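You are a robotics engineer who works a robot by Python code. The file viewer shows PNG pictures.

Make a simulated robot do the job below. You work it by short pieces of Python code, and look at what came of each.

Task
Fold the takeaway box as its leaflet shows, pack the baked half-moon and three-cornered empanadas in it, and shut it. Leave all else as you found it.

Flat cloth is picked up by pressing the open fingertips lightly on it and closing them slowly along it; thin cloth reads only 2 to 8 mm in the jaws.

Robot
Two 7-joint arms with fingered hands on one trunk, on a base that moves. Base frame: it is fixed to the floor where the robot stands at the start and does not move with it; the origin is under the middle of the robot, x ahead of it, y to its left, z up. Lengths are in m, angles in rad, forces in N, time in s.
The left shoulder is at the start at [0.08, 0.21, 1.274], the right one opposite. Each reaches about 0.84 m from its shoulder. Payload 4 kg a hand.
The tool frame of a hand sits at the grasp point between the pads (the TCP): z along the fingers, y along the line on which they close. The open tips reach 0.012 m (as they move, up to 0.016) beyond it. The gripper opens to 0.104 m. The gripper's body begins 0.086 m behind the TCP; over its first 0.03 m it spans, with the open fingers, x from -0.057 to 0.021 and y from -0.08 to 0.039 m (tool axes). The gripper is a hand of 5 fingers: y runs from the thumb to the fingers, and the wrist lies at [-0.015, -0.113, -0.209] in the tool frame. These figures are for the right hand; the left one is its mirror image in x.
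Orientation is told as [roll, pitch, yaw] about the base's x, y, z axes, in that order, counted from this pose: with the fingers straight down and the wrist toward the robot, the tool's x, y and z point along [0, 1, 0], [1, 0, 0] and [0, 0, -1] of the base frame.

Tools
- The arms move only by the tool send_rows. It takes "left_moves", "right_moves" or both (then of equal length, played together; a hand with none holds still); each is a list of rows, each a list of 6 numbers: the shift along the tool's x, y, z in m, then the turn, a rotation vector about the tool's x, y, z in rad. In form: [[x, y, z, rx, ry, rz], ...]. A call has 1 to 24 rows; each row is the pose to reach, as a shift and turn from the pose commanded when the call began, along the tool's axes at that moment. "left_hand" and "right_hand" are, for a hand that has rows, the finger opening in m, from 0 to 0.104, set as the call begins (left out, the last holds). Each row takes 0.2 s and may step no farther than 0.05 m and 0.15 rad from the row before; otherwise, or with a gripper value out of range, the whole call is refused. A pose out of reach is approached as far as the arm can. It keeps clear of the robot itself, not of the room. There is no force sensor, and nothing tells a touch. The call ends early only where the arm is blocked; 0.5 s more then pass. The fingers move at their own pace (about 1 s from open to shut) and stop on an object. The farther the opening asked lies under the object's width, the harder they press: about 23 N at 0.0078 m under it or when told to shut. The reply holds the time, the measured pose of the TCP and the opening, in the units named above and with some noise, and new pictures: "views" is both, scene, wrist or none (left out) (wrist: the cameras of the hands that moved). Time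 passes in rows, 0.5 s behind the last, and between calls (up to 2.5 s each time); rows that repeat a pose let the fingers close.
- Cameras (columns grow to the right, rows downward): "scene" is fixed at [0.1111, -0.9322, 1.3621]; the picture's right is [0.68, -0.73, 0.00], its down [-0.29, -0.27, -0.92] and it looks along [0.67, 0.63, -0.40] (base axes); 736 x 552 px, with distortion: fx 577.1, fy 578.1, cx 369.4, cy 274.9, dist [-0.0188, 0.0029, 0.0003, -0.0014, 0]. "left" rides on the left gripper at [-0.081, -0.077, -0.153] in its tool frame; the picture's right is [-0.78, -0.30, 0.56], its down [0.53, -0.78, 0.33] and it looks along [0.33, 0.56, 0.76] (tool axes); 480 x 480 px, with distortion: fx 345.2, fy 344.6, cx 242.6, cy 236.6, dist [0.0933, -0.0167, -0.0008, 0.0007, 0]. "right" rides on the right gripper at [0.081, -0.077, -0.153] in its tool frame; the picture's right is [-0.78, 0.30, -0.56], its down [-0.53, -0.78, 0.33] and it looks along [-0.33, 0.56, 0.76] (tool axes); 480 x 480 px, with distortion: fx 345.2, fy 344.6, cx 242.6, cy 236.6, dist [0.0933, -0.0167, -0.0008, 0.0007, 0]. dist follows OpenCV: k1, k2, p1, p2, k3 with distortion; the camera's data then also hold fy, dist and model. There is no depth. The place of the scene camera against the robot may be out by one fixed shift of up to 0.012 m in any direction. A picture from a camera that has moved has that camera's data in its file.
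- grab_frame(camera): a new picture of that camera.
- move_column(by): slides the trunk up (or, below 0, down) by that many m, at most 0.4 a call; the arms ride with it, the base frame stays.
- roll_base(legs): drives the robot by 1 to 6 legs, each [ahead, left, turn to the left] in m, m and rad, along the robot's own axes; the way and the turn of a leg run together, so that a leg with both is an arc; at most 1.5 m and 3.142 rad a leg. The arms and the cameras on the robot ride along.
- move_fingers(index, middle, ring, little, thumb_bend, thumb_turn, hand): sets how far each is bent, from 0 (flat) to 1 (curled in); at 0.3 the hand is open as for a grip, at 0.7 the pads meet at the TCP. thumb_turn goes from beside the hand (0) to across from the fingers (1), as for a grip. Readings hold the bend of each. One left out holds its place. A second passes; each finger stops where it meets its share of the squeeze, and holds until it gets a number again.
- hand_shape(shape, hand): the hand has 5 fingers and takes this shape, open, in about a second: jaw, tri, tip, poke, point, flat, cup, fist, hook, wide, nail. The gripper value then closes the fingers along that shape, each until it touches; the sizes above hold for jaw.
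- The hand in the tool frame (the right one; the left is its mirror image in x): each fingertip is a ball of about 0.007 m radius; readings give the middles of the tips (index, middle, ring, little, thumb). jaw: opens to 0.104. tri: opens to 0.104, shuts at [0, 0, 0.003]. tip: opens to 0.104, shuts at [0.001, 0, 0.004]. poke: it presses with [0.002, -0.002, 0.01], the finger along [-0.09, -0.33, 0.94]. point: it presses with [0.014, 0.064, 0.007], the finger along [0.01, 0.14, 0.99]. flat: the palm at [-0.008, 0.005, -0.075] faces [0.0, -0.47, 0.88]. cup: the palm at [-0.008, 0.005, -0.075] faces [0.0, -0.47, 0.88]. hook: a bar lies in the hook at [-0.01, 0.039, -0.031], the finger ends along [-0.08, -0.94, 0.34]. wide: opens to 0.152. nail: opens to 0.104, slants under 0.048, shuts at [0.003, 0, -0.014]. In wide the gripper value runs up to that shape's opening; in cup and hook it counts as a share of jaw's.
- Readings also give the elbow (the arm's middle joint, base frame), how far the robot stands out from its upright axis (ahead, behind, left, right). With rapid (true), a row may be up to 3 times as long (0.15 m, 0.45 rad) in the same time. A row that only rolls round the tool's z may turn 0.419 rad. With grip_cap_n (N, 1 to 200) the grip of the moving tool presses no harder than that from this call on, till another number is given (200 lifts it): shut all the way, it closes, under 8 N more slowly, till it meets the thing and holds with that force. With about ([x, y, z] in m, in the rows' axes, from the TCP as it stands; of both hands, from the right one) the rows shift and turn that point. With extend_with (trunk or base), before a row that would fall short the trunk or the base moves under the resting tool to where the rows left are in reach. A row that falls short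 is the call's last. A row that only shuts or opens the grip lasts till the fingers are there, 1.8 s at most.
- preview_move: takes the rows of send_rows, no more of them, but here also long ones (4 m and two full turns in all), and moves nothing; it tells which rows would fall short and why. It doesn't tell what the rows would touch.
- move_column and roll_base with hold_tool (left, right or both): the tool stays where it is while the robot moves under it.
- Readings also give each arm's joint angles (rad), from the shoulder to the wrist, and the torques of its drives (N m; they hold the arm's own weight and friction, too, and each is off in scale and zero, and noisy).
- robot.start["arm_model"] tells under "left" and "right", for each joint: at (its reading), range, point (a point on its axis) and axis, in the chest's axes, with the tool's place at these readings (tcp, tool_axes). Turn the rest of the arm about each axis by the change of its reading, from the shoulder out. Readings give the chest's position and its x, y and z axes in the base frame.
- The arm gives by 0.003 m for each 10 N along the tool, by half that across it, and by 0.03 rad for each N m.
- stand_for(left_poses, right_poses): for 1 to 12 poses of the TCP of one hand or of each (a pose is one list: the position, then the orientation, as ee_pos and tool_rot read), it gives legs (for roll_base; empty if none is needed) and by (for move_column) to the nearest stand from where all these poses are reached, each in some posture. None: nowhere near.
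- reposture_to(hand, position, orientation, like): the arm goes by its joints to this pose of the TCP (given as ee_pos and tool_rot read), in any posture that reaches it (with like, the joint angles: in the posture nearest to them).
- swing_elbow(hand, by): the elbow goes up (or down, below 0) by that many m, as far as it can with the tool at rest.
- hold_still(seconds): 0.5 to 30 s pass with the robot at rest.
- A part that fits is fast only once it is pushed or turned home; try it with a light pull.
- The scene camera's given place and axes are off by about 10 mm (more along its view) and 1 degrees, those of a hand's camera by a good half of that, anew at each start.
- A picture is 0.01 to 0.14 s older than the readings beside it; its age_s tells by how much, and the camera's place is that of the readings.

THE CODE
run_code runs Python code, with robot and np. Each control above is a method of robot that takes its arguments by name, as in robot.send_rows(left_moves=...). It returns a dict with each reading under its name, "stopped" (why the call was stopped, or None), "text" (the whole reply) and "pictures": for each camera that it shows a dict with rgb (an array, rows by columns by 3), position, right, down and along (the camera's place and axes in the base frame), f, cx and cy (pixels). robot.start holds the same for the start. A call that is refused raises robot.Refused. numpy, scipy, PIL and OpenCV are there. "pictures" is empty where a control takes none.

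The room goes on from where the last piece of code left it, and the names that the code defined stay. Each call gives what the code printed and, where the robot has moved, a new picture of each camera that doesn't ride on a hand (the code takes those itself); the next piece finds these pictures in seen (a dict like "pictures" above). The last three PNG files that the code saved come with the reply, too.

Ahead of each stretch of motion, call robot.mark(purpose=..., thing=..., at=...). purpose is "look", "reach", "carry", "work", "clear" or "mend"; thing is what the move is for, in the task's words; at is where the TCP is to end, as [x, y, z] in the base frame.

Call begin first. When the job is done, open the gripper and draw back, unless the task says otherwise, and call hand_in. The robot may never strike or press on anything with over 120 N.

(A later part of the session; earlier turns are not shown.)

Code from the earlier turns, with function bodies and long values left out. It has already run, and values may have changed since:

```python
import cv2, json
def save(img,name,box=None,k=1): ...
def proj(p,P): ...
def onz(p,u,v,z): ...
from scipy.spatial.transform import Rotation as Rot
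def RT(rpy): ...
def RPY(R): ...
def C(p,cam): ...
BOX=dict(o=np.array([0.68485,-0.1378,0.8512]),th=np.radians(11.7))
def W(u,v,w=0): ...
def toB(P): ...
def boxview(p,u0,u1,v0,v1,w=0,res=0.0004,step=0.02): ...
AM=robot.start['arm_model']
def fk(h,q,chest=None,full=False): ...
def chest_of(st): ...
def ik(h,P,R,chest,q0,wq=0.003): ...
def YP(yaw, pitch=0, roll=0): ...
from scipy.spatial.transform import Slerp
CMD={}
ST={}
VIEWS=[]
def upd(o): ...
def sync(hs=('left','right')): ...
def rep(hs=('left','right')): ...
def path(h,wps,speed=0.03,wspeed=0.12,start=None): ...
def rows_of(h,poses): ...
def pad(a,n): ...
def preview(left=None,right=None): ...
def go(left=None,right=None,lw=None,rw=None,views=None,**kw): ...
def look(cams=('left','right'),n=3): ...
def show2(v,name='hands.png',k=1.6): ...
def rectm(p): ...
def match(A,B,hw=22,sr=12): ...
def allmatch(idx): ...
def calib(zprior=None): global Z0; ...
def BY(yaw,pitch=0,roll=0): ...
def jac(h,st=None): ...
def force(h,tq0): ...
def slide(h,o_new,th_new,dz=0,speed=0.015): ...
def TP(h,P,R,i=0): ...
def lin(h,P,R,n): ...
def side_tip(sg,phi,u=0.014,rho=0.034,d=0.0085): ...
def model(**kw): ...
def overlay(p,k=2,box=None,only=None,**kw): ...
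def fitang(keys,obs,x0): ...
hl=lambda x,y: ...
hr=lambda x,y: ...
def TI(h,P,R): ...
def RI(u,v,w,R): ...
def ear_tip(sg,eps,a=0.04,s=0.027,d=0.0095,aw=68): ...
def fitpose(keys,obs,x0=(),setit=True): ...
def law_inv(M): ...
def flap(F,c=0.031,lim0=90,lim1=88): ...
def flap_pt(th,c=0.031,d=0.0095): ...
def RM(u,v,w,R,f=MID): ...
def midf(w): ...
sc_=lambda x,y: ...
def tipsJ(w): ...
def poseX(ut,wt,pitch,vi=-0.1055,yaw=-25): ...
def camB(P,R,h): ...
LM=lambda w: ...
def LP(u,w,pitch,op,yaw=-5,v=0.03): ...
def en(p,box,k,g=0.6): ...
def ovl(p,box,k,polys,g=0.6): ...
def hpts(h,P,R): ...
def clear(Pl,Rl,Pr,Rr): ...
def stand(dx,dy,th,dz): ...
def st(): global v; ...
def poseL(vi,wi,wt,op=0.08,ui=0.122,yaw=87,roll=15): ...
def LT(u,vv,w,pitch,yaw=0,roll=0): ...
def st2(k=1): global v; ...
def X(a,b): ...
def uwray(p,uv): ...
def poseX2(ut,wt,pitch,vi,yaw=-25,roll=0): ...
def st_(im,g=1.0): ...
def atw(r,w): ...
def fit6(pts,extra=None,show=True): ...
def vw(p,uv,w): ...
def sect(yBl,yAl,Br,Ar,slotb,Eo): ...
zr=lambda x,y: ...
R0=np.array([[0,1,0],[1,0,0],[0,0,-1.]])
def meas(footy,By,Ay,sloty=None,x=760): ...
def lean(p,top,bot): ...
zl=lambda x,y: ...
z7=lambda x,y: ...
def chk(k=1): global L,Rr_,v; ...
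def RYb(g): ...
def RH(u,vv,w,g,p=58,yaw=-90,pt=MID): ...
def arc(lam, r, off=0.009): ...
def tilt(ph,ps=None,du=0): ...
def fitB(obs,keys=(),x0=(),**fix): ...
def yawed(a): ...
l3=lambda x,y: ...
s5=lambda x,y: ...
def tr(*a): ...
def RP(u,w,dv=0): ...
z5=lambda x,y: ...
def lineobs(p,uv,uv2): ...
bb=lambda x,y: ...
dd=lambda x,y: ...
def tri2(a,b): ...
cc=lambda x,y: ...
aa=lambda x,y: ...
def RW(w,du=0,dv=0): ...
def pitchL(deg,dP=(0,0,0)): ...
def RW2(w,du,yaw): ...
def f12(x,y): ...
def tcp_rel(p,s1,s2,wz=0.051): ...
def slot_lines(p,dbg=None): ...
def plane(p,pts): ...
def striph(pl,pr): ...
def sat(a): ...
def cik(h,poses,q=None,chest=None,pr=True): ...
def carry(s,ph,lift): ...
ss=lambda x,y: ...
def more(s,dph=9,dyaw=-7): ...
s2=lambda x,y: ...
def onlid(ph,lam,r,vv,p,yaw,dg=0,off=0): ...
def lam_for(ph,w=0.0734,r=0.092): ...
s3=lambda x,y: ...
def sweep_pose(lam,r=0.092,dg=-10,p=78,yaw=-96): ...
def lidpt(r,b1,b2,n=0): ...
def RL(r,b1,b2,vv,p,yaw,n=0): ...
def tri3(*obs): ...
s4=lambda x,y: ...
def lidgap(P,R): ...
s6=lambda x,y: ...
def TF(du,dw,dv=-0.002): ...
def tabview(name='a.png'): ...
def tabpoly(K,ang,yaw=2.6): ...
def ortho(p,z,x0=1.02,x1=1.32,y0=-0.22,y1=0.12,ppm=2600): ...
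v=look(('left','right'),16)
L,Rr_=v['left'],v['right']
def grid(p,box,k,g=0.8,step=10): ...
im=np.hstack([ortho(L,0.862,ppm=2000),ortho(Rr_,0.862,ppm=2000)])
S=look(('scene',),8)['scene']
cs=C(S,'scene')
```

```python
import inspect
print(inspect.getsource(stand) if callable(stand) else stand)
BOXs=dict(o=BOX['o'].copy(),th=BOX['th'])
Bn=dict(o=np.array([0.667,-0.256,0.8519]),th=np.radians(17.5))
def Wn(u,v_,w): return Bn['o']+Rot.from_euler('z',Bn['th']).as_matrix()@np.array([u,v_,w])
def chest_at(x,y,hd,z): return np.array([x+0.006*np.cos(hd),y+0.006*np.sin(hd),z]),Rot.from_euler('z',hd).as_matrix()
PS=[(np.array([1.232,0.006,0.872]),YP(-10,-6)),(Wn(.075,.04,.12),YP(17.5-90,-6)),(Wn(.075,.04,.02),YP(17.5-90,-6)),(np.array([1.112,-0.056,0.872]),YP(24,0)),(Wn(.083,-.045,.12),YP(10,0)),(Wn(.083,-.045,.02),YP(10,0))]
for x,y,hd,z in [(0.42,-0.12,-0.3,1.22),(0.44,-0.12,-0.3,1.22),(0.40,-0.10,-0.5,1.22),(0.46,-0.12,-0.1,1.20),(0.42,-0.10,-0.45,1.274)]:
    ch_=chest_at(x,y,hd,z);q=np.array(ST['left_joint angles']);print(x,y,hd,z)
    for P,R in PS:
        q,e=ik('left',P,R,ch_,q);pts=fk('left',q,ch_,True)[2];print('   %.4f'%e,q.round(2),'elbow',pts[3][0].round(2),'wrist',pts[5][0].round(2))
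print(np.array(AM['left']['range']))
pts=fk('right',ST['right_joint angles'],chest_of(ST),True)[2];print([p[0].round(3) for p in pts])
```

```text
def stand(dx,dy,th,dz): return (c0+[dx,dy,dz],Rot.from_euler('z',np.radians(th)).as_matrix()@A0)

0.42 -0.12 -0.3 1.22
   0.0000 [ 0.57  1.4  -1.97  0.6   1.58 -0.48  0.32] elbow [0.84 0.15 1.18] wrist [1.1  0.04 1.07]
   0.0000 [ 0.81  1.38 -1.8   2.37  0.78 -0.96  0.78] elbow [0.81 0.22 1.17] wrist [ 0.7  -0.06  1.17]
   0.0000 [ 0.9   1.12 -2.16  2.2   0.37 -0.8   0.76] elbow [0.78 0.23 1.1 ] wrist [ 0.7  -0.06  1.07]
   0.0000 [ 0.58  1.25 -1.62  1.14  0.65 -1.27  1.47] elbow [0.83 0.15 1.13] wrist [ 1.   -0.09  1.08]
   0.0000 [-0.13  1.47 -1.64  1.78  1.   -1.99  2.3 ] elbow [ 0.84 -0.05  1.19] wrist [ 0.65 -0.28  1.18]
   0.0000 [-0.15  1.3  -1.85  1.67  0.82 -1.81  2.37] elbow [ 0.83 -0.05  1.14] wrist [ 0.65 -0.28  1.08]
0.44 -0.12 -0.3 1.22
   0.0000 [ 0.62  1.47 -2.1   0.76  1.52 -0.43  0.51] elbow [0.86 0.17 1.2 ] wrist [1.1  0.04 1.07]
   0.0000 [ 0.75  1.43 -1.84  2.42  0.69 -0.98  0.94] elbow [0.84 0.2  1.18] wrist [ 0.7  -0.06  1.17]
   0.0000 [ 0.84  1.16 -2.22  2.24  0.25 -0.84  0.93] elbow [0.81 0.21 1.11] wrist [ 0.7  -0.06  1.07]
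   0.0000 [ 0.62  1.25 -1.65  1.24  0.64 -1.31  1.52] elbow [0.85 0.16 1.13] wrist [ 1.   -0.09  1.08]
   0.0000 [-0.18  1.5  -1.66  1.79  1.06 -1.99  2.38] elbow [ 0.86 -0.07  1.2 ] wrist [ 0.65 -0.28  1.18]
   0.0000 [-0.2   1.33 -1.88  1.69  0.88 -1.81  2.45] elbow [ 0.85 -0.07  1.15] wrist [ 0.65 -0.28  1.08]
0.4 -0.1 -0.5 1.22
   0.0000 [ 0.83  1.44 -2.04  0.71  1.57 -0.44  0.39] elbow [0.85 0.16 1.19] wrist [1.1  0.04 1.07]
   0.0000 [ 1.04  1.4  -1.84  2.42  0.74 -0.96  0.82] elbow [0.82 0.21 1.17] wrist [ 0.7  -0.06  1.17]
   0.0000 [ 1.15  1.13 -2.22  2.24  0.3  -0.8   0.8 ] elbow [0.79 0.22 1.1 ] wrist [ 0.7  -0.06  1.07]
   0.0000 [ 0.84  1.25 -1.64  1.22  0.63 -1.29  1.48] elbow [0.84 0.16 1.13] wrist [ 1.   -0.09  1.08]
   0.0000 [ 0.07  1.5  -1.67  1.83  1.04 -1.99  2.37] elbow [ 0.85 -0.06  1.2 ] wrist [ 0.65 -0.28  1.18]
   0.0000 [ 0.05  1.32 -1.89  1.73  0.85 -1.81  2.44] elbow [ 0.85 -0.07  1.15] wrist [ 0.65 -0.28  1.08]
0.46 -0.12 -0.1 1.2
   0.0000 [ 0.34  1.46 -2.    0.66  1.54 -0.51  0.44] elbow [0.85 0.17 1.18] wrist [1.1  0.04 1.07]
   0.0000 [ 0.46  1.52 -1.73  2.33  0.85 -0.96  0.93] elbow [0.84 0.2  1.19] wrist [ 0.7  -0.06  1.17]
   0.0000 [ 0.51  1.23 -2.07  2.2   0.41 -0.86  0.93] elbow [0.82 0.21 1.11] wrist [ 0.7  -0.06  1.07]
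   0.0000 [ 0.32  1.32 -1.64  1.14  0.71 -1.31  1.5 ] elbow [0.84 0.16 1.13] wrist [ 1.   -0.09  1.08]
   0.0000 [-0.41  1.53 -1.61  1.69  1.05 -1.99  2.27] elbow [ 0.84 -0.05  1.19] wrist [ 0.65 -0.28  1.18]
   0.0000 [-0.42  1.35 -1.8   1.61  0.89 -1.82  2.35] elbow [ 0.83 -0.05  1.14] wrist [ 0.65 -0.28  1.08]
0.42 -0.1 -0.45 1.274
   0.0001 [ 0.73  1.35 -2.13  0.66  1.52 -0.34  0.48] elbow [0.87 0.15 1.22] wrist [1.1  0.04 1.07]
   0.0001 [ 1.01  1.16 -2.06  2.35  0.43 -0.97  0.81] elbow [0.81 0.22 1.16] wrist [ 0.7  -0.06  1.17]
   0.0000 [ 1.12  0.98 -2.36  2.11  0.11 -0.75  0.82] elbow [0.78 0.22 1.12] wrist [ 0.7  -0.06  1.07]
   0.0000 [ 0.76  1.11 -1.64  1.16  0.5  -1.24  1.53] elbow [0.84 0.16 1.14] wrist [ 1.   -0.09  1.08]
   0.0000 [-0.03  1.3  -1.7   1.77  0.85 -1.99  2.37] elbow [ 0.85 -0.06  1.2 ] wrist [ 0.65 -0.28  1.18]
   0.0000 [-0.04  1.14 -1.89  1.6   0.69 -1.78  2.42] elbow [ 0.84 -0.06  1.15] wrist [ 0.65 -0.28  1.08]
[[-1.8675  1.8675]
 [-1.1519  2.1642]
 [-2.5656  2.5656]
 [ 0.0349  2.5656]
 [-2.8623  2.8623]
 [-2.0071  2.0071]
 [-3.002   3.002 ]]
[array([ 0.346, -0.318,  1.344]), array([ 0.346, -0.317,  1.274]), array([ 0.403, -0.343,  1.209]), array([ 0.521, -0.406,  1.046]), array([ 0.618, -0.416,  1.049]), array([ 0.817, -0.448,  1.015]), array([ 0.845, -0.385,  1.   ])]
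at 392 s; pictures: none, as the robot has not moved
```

```python
sel=[i for i,p in enumerate(VIEWS) if p['cam']!='scene']
sc_=[]
for i in sel:
    p=VIEWS[i];uvs=proj(C(p,p['cam']),np.array([[0.6,-0.1,0.0],[0.7,-0.2,0.0],[0.55,0.05,0.1]]))
    fr=((np.array([0.6,-0.1,0.0])-p['position'])@p['along'])>0.3
    ins=((uvs>20)&(uvs<460)).all(1).sum()
    if fr and ins>=2: sc_.append(i)
print(len(sc_),sc_[:40])
ids=sc_[::max(1,len(sc_)//6)][:6]
ims=[VIEWS[i]['rgb'] for i in ids]
while len(ims)<6: ims.append(np.zeros((480,480,3),np.uint8))
save(np.vstack([np.hstack(ims[:3]),np.hstack(ims[3:])]),'a.png');print(ids,[VIEWS[i]['position'].round(2) for i in ids])
o_=robot.stand_for(left_poses=[list(PS[0][0])+list(RPY(PS[0][1]))]);print(o_['text'] if isinstance(o_,dict) else o_)
```

```text
280 [2, 13, 14, 15, 16, 38, 45, 47, 50, 53, 55, 60, 62, 65, 67, 69, 71, 73, 76, 79, 82, 85, 86, 88, 89, 91, 94, 97, 100, 109, 112, 115, 118, 119, 121, 123, 124, 125, 126, 127]
[2, 156, 211, 257, 303, 355] [array([ 0.27, -0.17,  1.18]), array([ 0.64, -0.19,  1.05]), array([ 0.73, -0.18,  1.08]), array([ 0.64, -0.2 ,  1.04]), array([ 0.64, -0.2 ,  1.04]), array([ 0.7 , -0.24,  1.04])]
legs: [[0.375, -0.15, 0.0]]
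by: -0.1
at 392 s; pictures: scene, a.png
```

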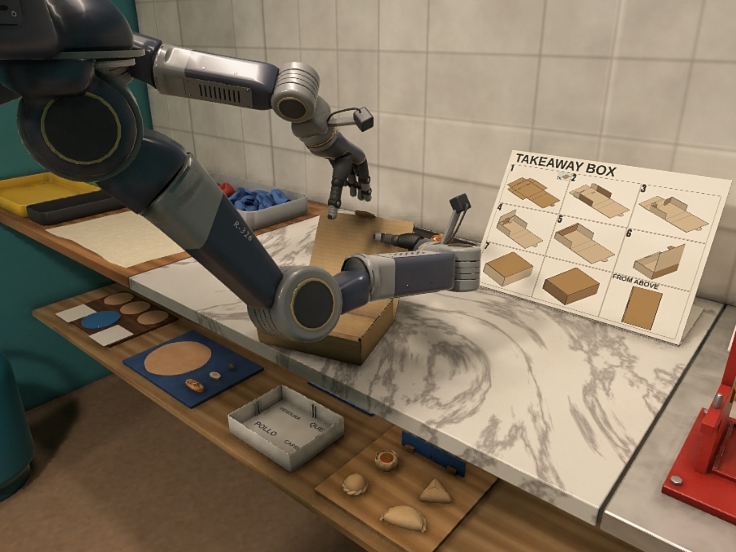

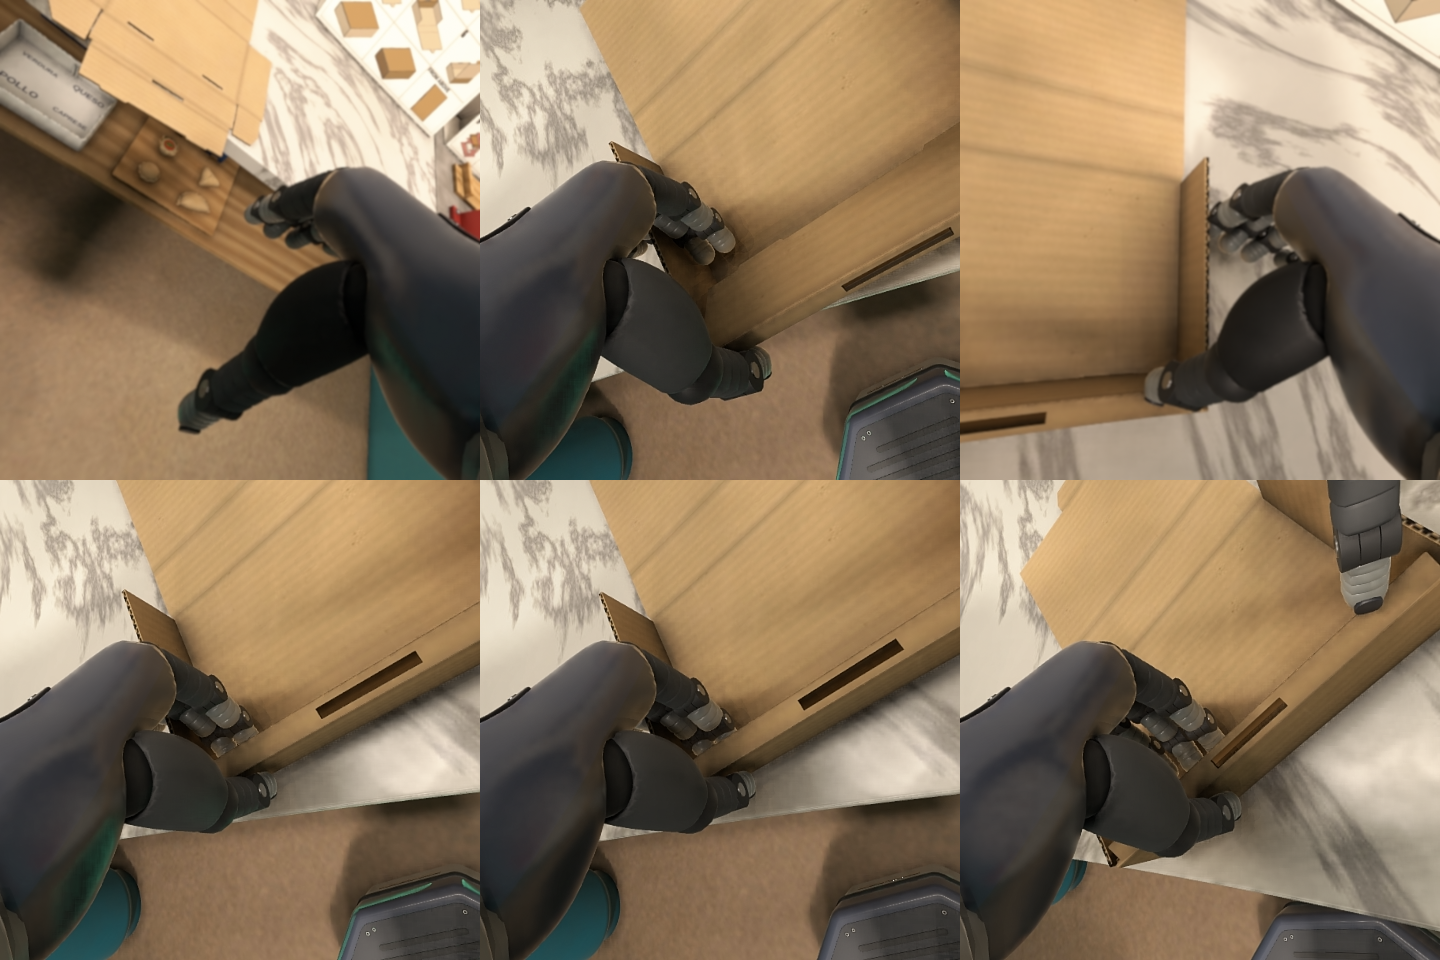

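```python
def ypr(R): return Rot.from_matrix(R@R0.T).as_euler('ZYX',degrees=True).round(1)
print(ypr(CMD['left'][1]),ypr(CMD['right'][1]))
def leg_to(x,y,hd):
    x0,y0,h0=ST['robot x, y, heading'];d=Rot.from_euler('z',-h0).as_matrix()[:2,:2]@[x-x0,y-y0];return [float(d[0]),float(d[1]),float(hd-h0)]
x0,y0,h0=ST['robot x, y, heading']
goal=(0.42,-0.10,-0.42)
for h in('left','right'):
    q=np.array(ST[h+'_joint angles'])
    for t in np.linspace(0,1,6):
        s_=np.array([x0,y0,h0])*(1-t)+t*np.array(goal);ch_=chest_at(*s_,1.274)
        q,e=ik(h,*CMD[h],ch_,q);pts=fk(h,q,ch_,True)[2];print(h,'%.4f'%e,q.round(2),'sh',pts[1][0].round(2),'elbow',pts[3][0].round(2),'wrist',pts[5][0].round(2))
print(leg_to(*goal))
print(robot.roll_base.__doc__)
```

```text
[13.5 -3.   0. ] [11.1 25.3 93.1]
left 0.0000 [-0.61  1.69 -2.1   0.54  1.43 -1.11  1.24] sh [0.23 0.09 1.27] elbow [0.52 0.01 1.32] wrist [ 0.71 -0.21  1.27]
left 0.0000 [-0.37  1.84 -2.14  1.    1.39 -1.17  1.56] sh [0.3  0.09 1.27] elbow [0.59 0.04 1.36] wrist [ 0.71 -0.21  1.27]
left 0.0000 [-0.2   1.95 -2.15  1.32  1.38 -1.23  1.81] sh [0.38 0.09 1.27] elbow [0.65 0.05 1.4 ] wrist [ 0.71 -0.21  1.27]
left 0.0000 [-0.07  2.05 -2.15  1.57  1.4  -1.28  2.02] sh [0.45 0.08 1.27] elbow [0.71 0.05 1.42] wrist [ 0.71 -0.21  1.27]
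left 0.0000 [ 0.03  2.13 -2.14  1.79  1.44 -1.34  2.23] sh [0.52 0.07 1.27] elbow [0.76 0.03 1.44] wrist [ 0.71 -0.21  1.27]
left 0.0000 [ 0.12  2.14 -2.06  1.97  1.47 -1.45  2.42] sh [0.58 0.06 1.27] elbow [0.82 0.   1.45] wrist [ 0.71 -0.21  1.27]
right 0.0000 [ 0.71  0.79 -0.43  0.63  1.7  -1.29  0.25] sh [ 0.35 -0.31  1.27] elbow [ 0.53 -0.4   1.05] wrist [ 0.82 -0.45  1.01]
right 0.0000 [ 0.6   0.72 -0.48  0.76  1.69 -1.27  0.31] sh [ 0.36 -0.32  1.27] elbow [ 0.52 -0.41  1.04] wrist [ 0.82 -0.45  1.01]
right 0.0000 [ 0.5   0.66 -0.52  0.86  1.69 -1.25  0.35] sh [ 0.38 -0.33  1.27] elbow [ 0.52 -0.42  1.03] wrist [ 0.82 -0.45  1.01]
right 0.0000 [ 0.41  0.62 -0.57  0.93  1.69 -1.24  0.37] sh [ 0.39 -0.33  1.27] elbow [ 0.52 -0.43  1.02] wrist [ 0.82 -0.45  1.01]
right 0.0000 [ 0.32  0.59 -0.62  0.99  1.69 -1.23  0.39] sh [ 0.4  -0.33  1.27] elbow [ 0.52 -0.43  1.02] wrist [ 0.82 -0.45  1.01]
right 0.0000 [ 0.24  0.57 -0.66  1.04  1.7  -1.24  0.4 ] sh [ 0.41 -0.33  1.27] elbow [ 0.52 -0.43  1.01] wrist [ 0.82 -0.45  1.01]
[0.21360717384295683, -0.025733738220958317, -0.7]
None
at 392 s; pictures: none, as the robot has not moved
```

```python
robot.mark(purpose='reach',thing='half-moon empanada',at=[1.232,0.006,0.872])
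old={h:(np.array(ST[h+'_ee_pos']),RT(ST[h+'_tool_rot'])) for h in('left','right')}
o=upd(robot.roll_base(legs=[leg_to(*goal)],hold_tool='both'))
print(o['text'][:400]);sync()
for h in old: print(h,(CMD[h][0]-old[h][0]).round(4),Rot.from_matrix(CMD[h][1]@old[h][1].T).as_rotvec().round(3),ST[h+'_joint angles'],ST[h+'_elbow'])
print(ST['robot x, y, heading'],ST['chest position'],ST['clock'])
v=look(('left','right'),8);L,Rr_=v['left'],v['right'];show2(v)
```

```text
clock: 395.1
left_ee_pos: [0.8318, -0.2045, 1.0645]
left_tool_rot: [-0.003, -0.046, 0.219]
left_width: 0.1012
left_shape: jaw
left_bend: [0.32, 0.31, 0.31, 0.31, 0.31, 0.97]
left_fingertips: [[-0.0055, 0.0546, 0.004], [0.0107, 0.0564, 0.0045], [0.0274, 0.058, 0.0006], [0.0427, 0.0557, -0.0197], [0.0, -0.0577, 0.0018]]
left_joint angles: [-0.187, 1.953, -2.142, 1.318, 1.375, -1.203, 1.775]
left_joi
left [-0.0016 -0.0059  0.0005] [-0.002  0.004 -0.01 ] [-0.187, 1.953, -2.142, 1.318, 1.375, -1.203, 1.775] [0.6354, 0.0483, 1.3981]
right [-0.0014 -0.0079  0.001 ] [ 0.     0.004 -0.006] [0.51, 0.651, -0.517, 0.885, 1.681, -1.23, 0.361] [0.5114, -0.4291, 1.0255]
[0.2868, -0.1334, 0.015] [0.2912, -0.1355, 1.2763] 395.1
at 395 s; pictures: scene, hands.png
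```

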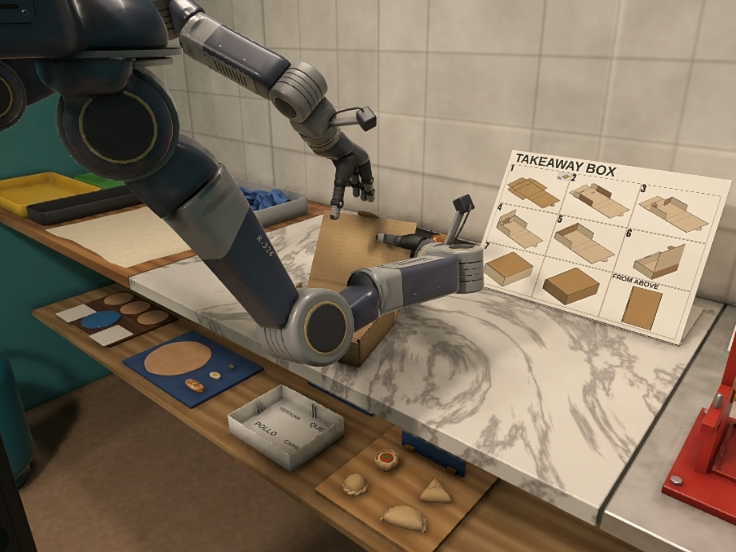

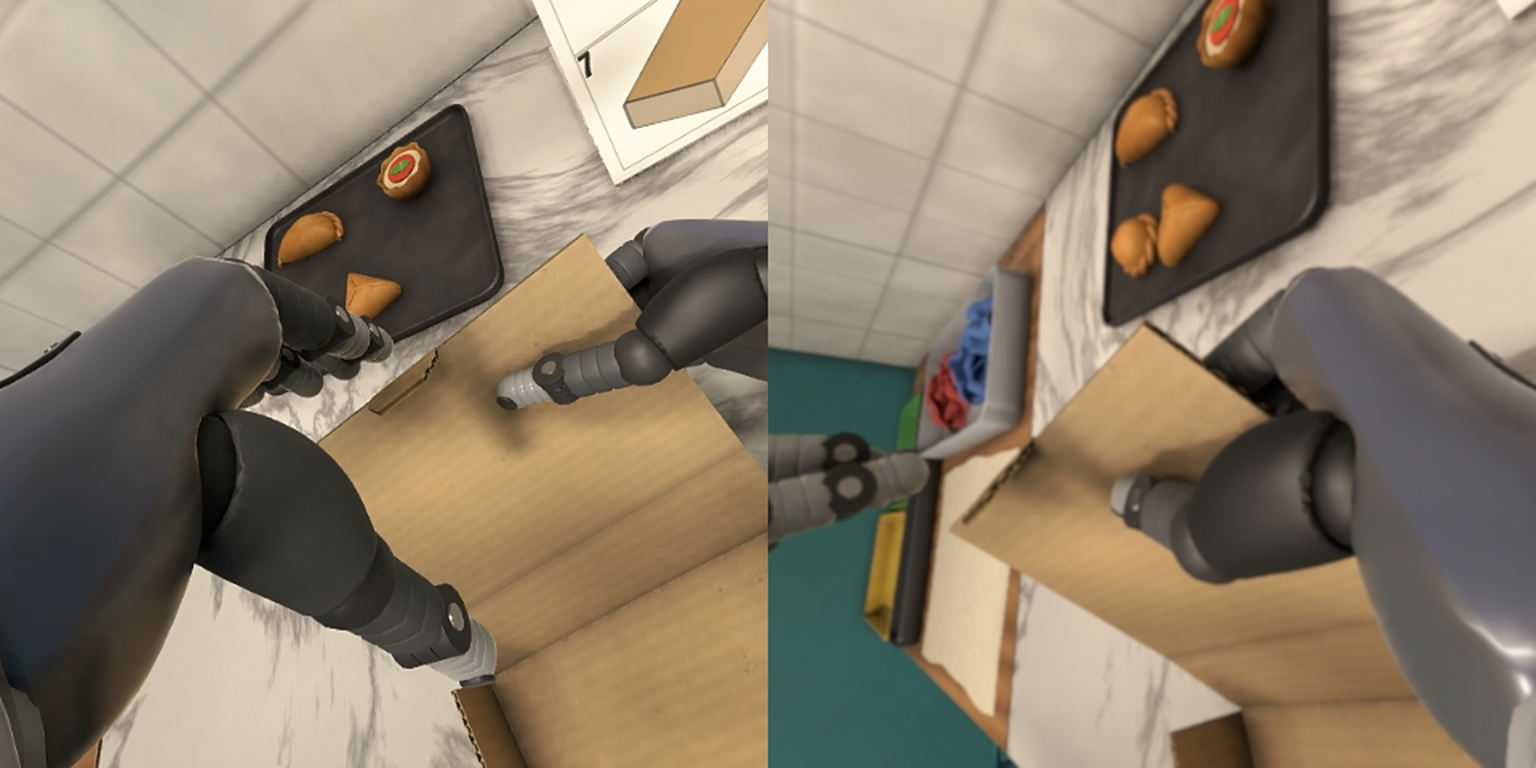

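```python
print(o['text']);print(o['stopped'])
```

```text
clock: 395.1
left_ee_pos: [0.8318, -0.2045, 1.0645]
left_tool_rot: [-0.003, -0.046, 0.219]
left_width: 0.1012
left_shape: jaw
left_bend: [0.32, 0.31, 0.31, 0.31, 0.31, 0.97]
left_fingertips: [[-0.0055, 0.0546, 0.004], [0.0107, 0.0564, 0.0045], [0.0274, 0.058, 0.0006], [0.0427, 0.0557, -0.0197], [0.0, -0.0577, 0.0018]]
left_joint angles: [-0.187, 1.953, -2.142, 1.318, 1.375, -1.203, 1.775]
left_joint torques: [-0.47, 14.39, 3.77, -2.67, -0.86, -0.19, 0.03]
left_elbow: [0.6354, 0.0483, 1.3981]
right_ee_pos: [0.8894, -0.229, 0.9913]
right_tool_rot: [1.628, 0.441, 0.19]
right_width: 0.0002
right_shape: wide
right_bend: [0.69, 0.71, 0.71, 0.54, 0.69, 1.0]
right_fingertips: [[0.0052, 0.0041, 0.0057], [-0.0111, 0.0036, 0.0046], [-0.0274, 0.0033, -0.0004], [-0.0427, 0.0308, -0.0111], [0.0008, -0.0081, 0.0021]]
right_joint angles: [0.51, 0.651, -0.517, 0.885, 1.681, -1.23, 0.361]
right_joint torques: [-0.12, 12.07, 2.43, 7.16, 1.37, 0.06, -0.08]
right_elbow: [0.5114, -0.4291, 1.0255]
trunk travel left (down, up): [-0.65, 0.19]
robot x, y, heading: [0.2868, -0.1334, 0.015]
stands out: [0.656, 0.27, 0.284, 0.383]
chest position: [0.2912, -0.1355, 1.2763]
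chest axes: [[0.9999, 0.0166, -0.0031], [-0.0166, 0.9999, 0.0009], [0.0031, -0.0009, 1.0]]
cut short: leg 1
None
at 395 s; pictures: none, as the robot has not moved
```

```python
pl=path('left',[((0.885,-0.15,1.085),YP(5,-4)),((1.0,-0.02,1.06),YP(-10,-6))],speed=0.035)
preview(left=pl);q=cik('left',pl[-1:])
ch_=chest_at(*goal,1.274);q2,e=ik('left',*pl[-1],ch_,q);print(q2.round(2),e)
go(left=pl,lw=0.072)
old={h:(np.array(ST[h+'_ee_pos']),RT(ST[h+'_tool_rot'])) for h in('left','right')}
print(leg_to(*goal),ST['clock'])
o=upd(robot.roll_base(legs=[leg_to(*goal)],hold_tool='both'))
print(o['text'][-200:]);sync()
for h in old: print(h,(CMD[h][0]-old[h][0]).round(4),Rot.from_matrix(CMD[h][1]@old[h][1].T).as_rotvec().round(3),ST[h+'_joint angles'],ST[h+'_elbow'])
print(ST['robot x, y, heading'],ST['chest position'],ST['clock'])
v=look(('left','right'),8);L,Rr_=v['left'],v['right'];show2(v)
```

```text
left 8 every row is in reach
left fingertips at the last pose, as now bent (base frame): [[1.053, -0.037, 1.062], [1.058, -0.02, 1.062], [1.061, -0.004, 1.066], [1.06, 0.012, 1.085], [0.943, -0.011, 1.052]]
left [ 1.   -0.02  1.06] err 0.0000 [ 0.32  1.75 -1.99  0.99  1.51 -0.66  0.66]
[ 1.23  1.86 -1.84  2.    0.94 -0.89  1.36] 3.927691122484255e-05
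[0.133685996493678, 0.03139831749460969, -0.435] 397.9
312, -0.096]
stands out: [0.731, 0.27, 0.459, 0.344]
chest position: [0.3248, -0.1279, 1.274]
chest axes: [[0.9954, -0.096, -0.0026], [0.096, 0.9954, -0.0001], [0.0026, -0.0001, 1.0]]
cut short: leg 1
left [-0.0023  0.0024 -0.0007] [-0.001 -0.003 -0.003] [0.576, 1.838, -1.983, 1.342, 1.309, -0.677, 0.955] [0.6684, 0.2257, 1.3596]
right [-0.0006  0.003   0.0017] [ 0.005 -0.     0.004] [0.428, 0.614, -0.543, 0.953, 1.672, -1.229, 0.389] [0.5132, -0.4333, 1.0203]
[0.3219, -0.1312, -0.096] [0.3248, -0.1279, 1.274] 399.6
at 400 s; pictures: scene, hands.png
```

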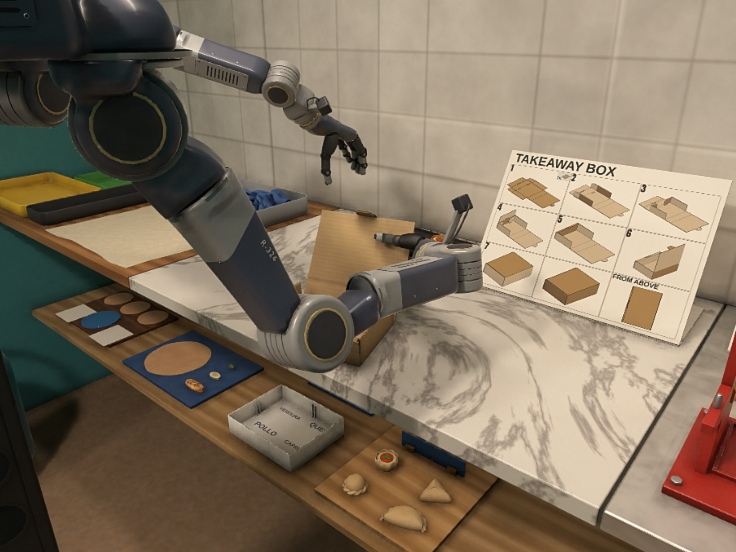

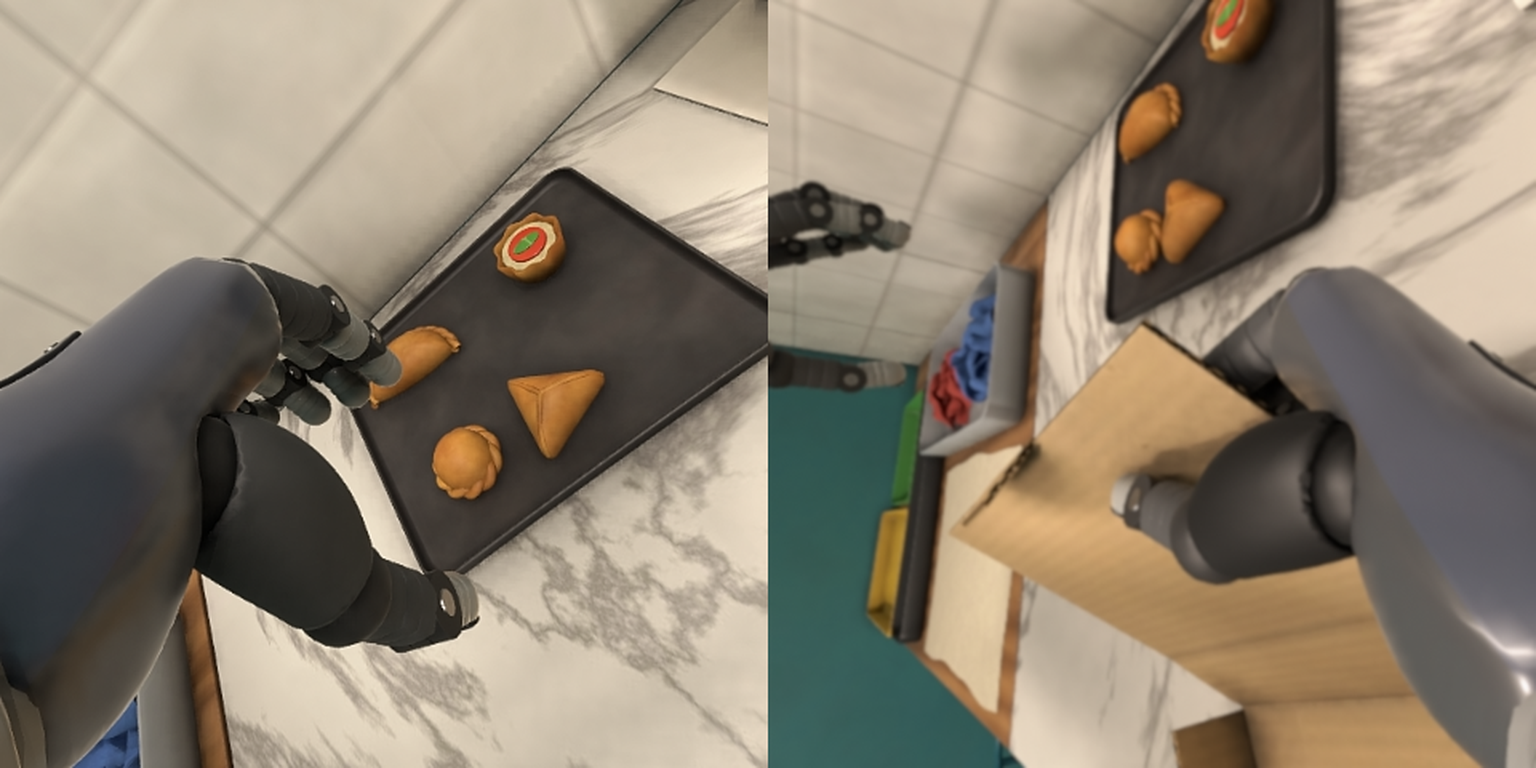

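```python
goal=(0.45,-0.105,-0.24)
def ride(P,R,a,b):
    Ra_=Rot.from_euler('z',b[2]-a[2]).as_matrix();return np.array([b[0],b[1],0])+Ra_@(np.array(P)-[a[0],a[1],0]),Ra_@R
now=ST['robot x, y, heading']
print('left after',ride(*CMD['left'],now,goal)[0])
Pk,Rk=ride((0.81,-0.47,1.04),YP(75,0),goal,now);print(Pk,ypr(Rk))
P,R=CMD['right'];zt=R[:,2];print(zt,R[:,1])
nrm=Rot.from_euler('z',Bn['th']).as_matrix()@np.array([np.sin(np.radians(57)),0,-np.cos(np.radians(57))])
vdir=Rot.from_euler('z',Bn['th']).as_matrix()@np.array([0,1.,0])
sl_=Slerp([0,1],Rot.from_matrix([R,Rk]));print(Rot.from_matrix(Rk@R.T).magnitude())
P1=P-0.012*vdir+0.006*nrm;P2=P-0.08*vdir+0.004*nrm+[0,0,0.008];P3=P-0.135*vdir+[-0.045,0,0.04]
pr=path('right',[(P1,R,0.004),(P2,sl_(0.03).as_matrix(),0.025),(P3,sl_(0.3).as_matrix()),(Pk,Rk)],speed=0.035,wspeed=0.14)
q=cik('right',pr);preview(right=pr)
ch_=chest_at(*goal,1.274);q=np.array(ST['left_joint angles'])
for P_,R_ in [PS[0],(Wn(.088,.04,.12),YP(17.5-90,-3)),(Wn(.088,.04,.02),YP(17.5-90,-3)),PS[3],(Wn(.065,-.033,.12),YP(17.5-70,0)),(Wn(.065,-.033,.02),YP(17.5-70,0))]:
    q,e=ik('left',P_,R_,ch_,q);pts=fk('left',q,ch_,True)[2];print('   %.4f'%e,q.round(2),'elbow',pts[3][0].round(2),'wrist',pts[5][0].round(2),clear(P_,R_,np.array((0.81,-0.47,1.04)),YP(75,0)))
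```

```text
left after [ 1.1351 -0.0923  1.0607]
[ 0.7306 -0.4408  1.04  ] [83.3  0.   0. ]
[-0.1693  0.9841  0.0544] [ 0.8874  0.1762 -0.4259]
2.2131357549196586
right [ 0.89  -0.227  0.99 ] err 0.0000 [ 0.41  0.63 -0.54  0.92  1.68 -1.23  0.37]
right [ 0.893 -0.229  0.989] err 0.0000 [ 0.41  0.64 -0.54  0.9   1.69 -1.23  0.36]
right [ 0.896 -0.234  0.989] err 0.0000 [ 0.41  0.66 -0.53  0.87  1.7  -1.24  0.35]
right [ 0.901 -0.243  0.989] err 0.0000 [ 0.41  0.69 -0.52  0.82  1.71 -1.26  0.32]
right [ 0.91  -0.269  0.992] err 0.0000 [ 0.42  0.76 -0.51  0.71  1.73 -1.32  0.25]
right [ 0.916 -0.296  0.997] err 0.0000 [ 0.43  0.84 -0.5   0.6   1.75 -1.39  0.19]
right [ 0.915 -0.313  1.003] err 0.0000 [ 0.42  0.92 -0.5   0.49  1.75 -1.46  0.07]
right [ 0.909 -0.326  1.012] err 0.0000 [ 0.43  0.99 -0.51  0.42  1.74 -1.54 -0.06]
right [ 0.9   -0.338  1.022] err 0.0000 [ 0.44  1.04 -0.52  0.4   1.73 -1.6  -0.16]
right [ 0.891 -0.348  1.03 ] err 0.0000 [ 0.45  1.08 -0.54  0.41  1.71 -1.66 -0.25]
right [ 0.881 -0.358  1.033] err 0.0000 [ 0.46  1.11 -0.56  0.41  1.69 -1.7  -0.36]
right [ 0.872 -0.368  1.034] err 0.0000 [ 0.48  1.12 -0.58  0.43  1.67 -1.74 -0.46]
right [ 0.861 -0.377  1.035] err 0.0000 [ 0.5   1.13 -0.6   0.48  1.64 -1.78 -0.55]
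right [ 0.85  -0.386  1.036] err 0.0000 [ 0.54  1.12 -0.62  0.56  1.62 -1.81 -0.63]
right [ 0.838 -0.395  1.037] err 0.0000 [ 0.57  1.11 -0.65  0.65  1.59 -1.83 -0.7 ]
right [ 0.825 -0.403  1.038] err 0.0000 [ 0.61  1.09 -0.67  0.76  1.57 -1.86 -0.77]
right [ 0.811 -0.411  1.039] err 0.0000 [ 0.66  1.07 -0.69  0.87  1.55 -1.88 -0.83]
right [ 0.797 -0.418  1.039] err 0.0000 [ 0.71  1.05 -0.7   0.99  1.52 -1.9  -0.9 ]
right [ 0.781 -0.425  1.039] err 0.0000 [ 0.76  1.02 -0.72  1.12  1.5  -1.92 -0.97]
right [ 0.765 -0.431  1.04 ] err 0.0000 [ 0.82  0.99 -0.74  1.25  1.47 -1.94 -1.04]
right [ 0.748 -0.436  1.04 ] err 0.0000 [ 0.88  0.95 -0.76  1.38  1.45 -1.96 -1.11]
right [ 0.731 -0.441  1.04 ] err 0.0000 [ 0.95  0.91 -0.78  1.51  1.42 -1.98 -1.19]
right 22 every row is in reach
right fingertips at the last pose, as now bent (base frame): [[0.724, -0.437, 1.034], [0.741, -0.44, 1.035], [0.757, -0.442, 1.039], [0.776, -0.418, 1.051], [0.728, -0.45, 1.037]]
   0.0001 [ 0.47  1.31 -2.01  0.6   1.41 -0.4   0.5 ] elbow [0.86 0.16 1.2 ] wrist [1.1  0.04 1.07] (np.float64(0.435), 0, 4)
   0.0000 [ 0.62  1.27 -1.95  2.25  0.59 -0.97  0.86] elbow [0.84 0.2  1.19] wrist [ 0.72 -0.07  1.17] (np.float64(0.192), 4, 4)
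   0.0000 [ 0.69  1.04 -2.22  2.03  0.26 -0.79  0.87] elbow [0.81 0.21 1.13] wrist [ 0.72 -0.07  1.07] (np.float64(0.235), 4, 4)
   0.0000 [ 0.46  1.14 -1.66  1.09  0.55 -1.23  1.56] elbow [0.84 0.16 1.15] wrist [ 1.   -0.09  1.08] (np.float64(0.316), 1, 4)
   0.0000 [ 0.13  1.25 -1.78  2.03  0.57 -1.36  1.34] elbow [0.87 0.07 1.19] wrist [ 0.68 -0.17  1.18] (np.float64(0.127), 4, 4)
   0.0000 [ 0.15  1.08 -2.01  1.85  0.3  -1.17  1.42] elbow [0.85 0.07 1.14] wrist [ 0.68 -0.17  1.08] (np.float64(0.182), 2, 4)
at 400 s; pictures: scene
```

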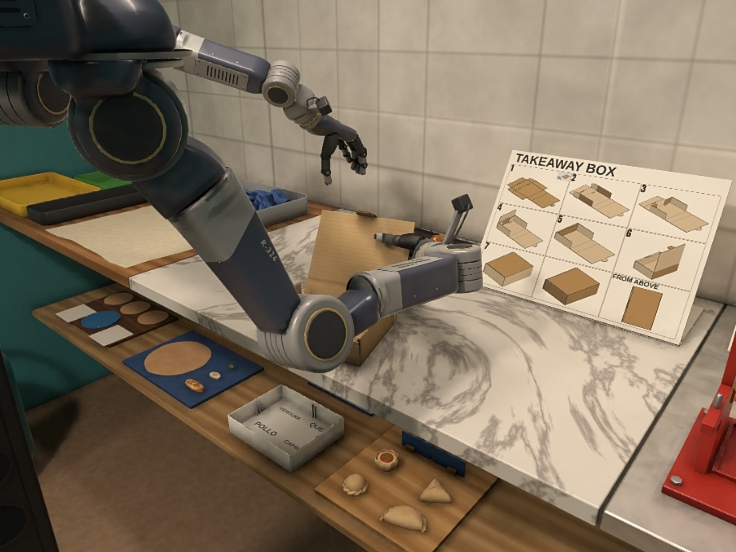

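```python
Rk2=sl_(0.8).as_matrix();Pk2=Pk+[0.01,0.0,0.0]
Pw,Rw=ride(Pk2,Rk2,now,goal);print(Pw,ypr(Rw))
def campix(h,P,R,pts):
    s=1 if h=='right' else -1
    c=P+R@np.array([0.081*s,-0.077,-0.153]);Q=(np.array(pts)-c)@R
    rt=np.array([-0.78,0.30*s,-0.56*s]);dn=np.array([-0.53*s,-0.78,0.33]);al=np.array([-0.33*s,0.56,0.76])
    return np.c_[242.6+345*(Q@rt)/(Q@al),236.6+345*(Q@dn)/(Q@al)].round(0)
print(campix('right',Pw,Rw,[Wn(0,.096,0),Wn(0,-.096,0),Wn(.14,.096,0),Wn(.14,-.096,0),Wn(.07,0,0)]))
pr=path('right',[(P1,R,0.004),(P2,sl_(0.03).as_matrix(),0.025),(P3,sl_(0.27).as_matrix()),(Pk2,Rk2)],speed=0.035,wspeed=0.14)
print(len(pr));cik('right',pr[-1:])
robot.mark(purpose='clear',thing='takeaway box lid',at=Pk2.round(3).tolist())
go(right=pr,rw=0.07)
rep(['right'])
v=look(('left','right'),8);L,Rr_=v['left'],v['right'];show2(v)
```

```text
[ 0.8199 -0.4714  1.04  ] [59.  -5.8 19.7]
[[ -1. 151.]
 [ 45. 279.]
 [114. 135.]
 [172. 239.]
 [ 85. 195.]]
19
right [ 0.741 -0.441  1.04 ] err 0.0000 [ 0.89  0.95 -0.74  1.25  1.53 -1.98 -0.92]
right pos [ 0.739  -0.4432  1.038 ] box [ 0.0022 -0.2148  0.1861] err mm [-1.6 -2.4 -2. ] rot err [ 0.004 -0.002  0.001] w 0.0696 
   bend [0.43, 0.43, 0.43, 0.43, 0.43, 0.99] q [0.962, 1.002, -0.871, 1.26, 1.632, -1.918, -0.922] tq [-0.47, 13.14, 4.34, 3.24, 1.09, 0.23, -0.1]
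at 404 s; pictures: scene, hands.png
```

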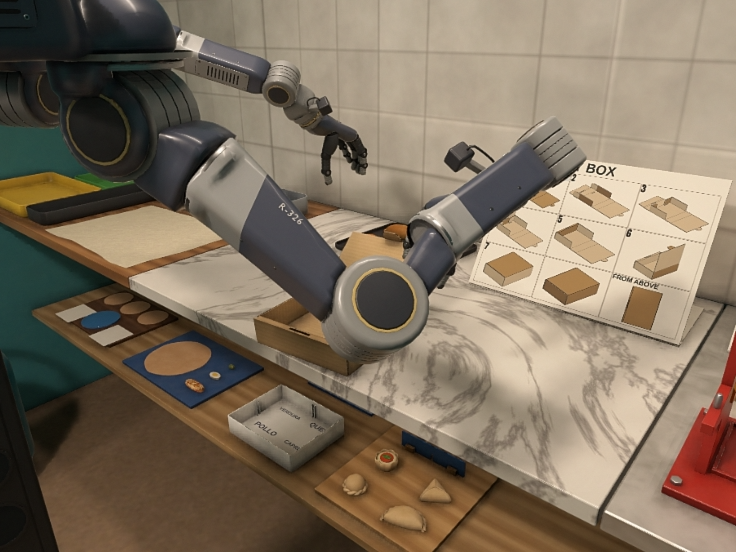

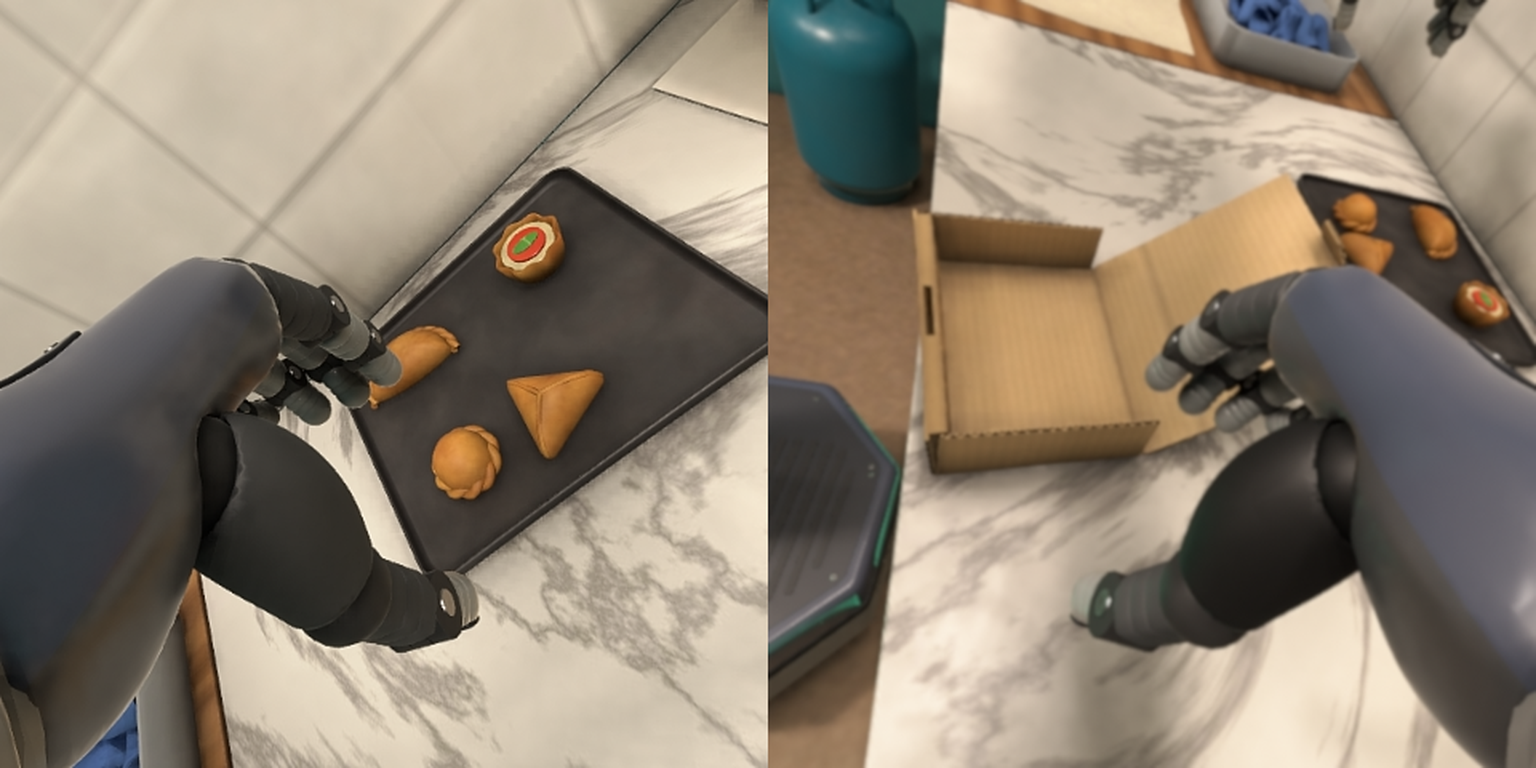

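```python
v=look(('right','scene'),12);Rr_,S=v['right'],v['scene']
save(grid(Rr_,(80,95,370,310),5,0.7),'a.png');save(grid(S,(240,220,420,385),6,0.7),'b.png')
```

```text
at 404 s; pictures: a.png, b.png
```

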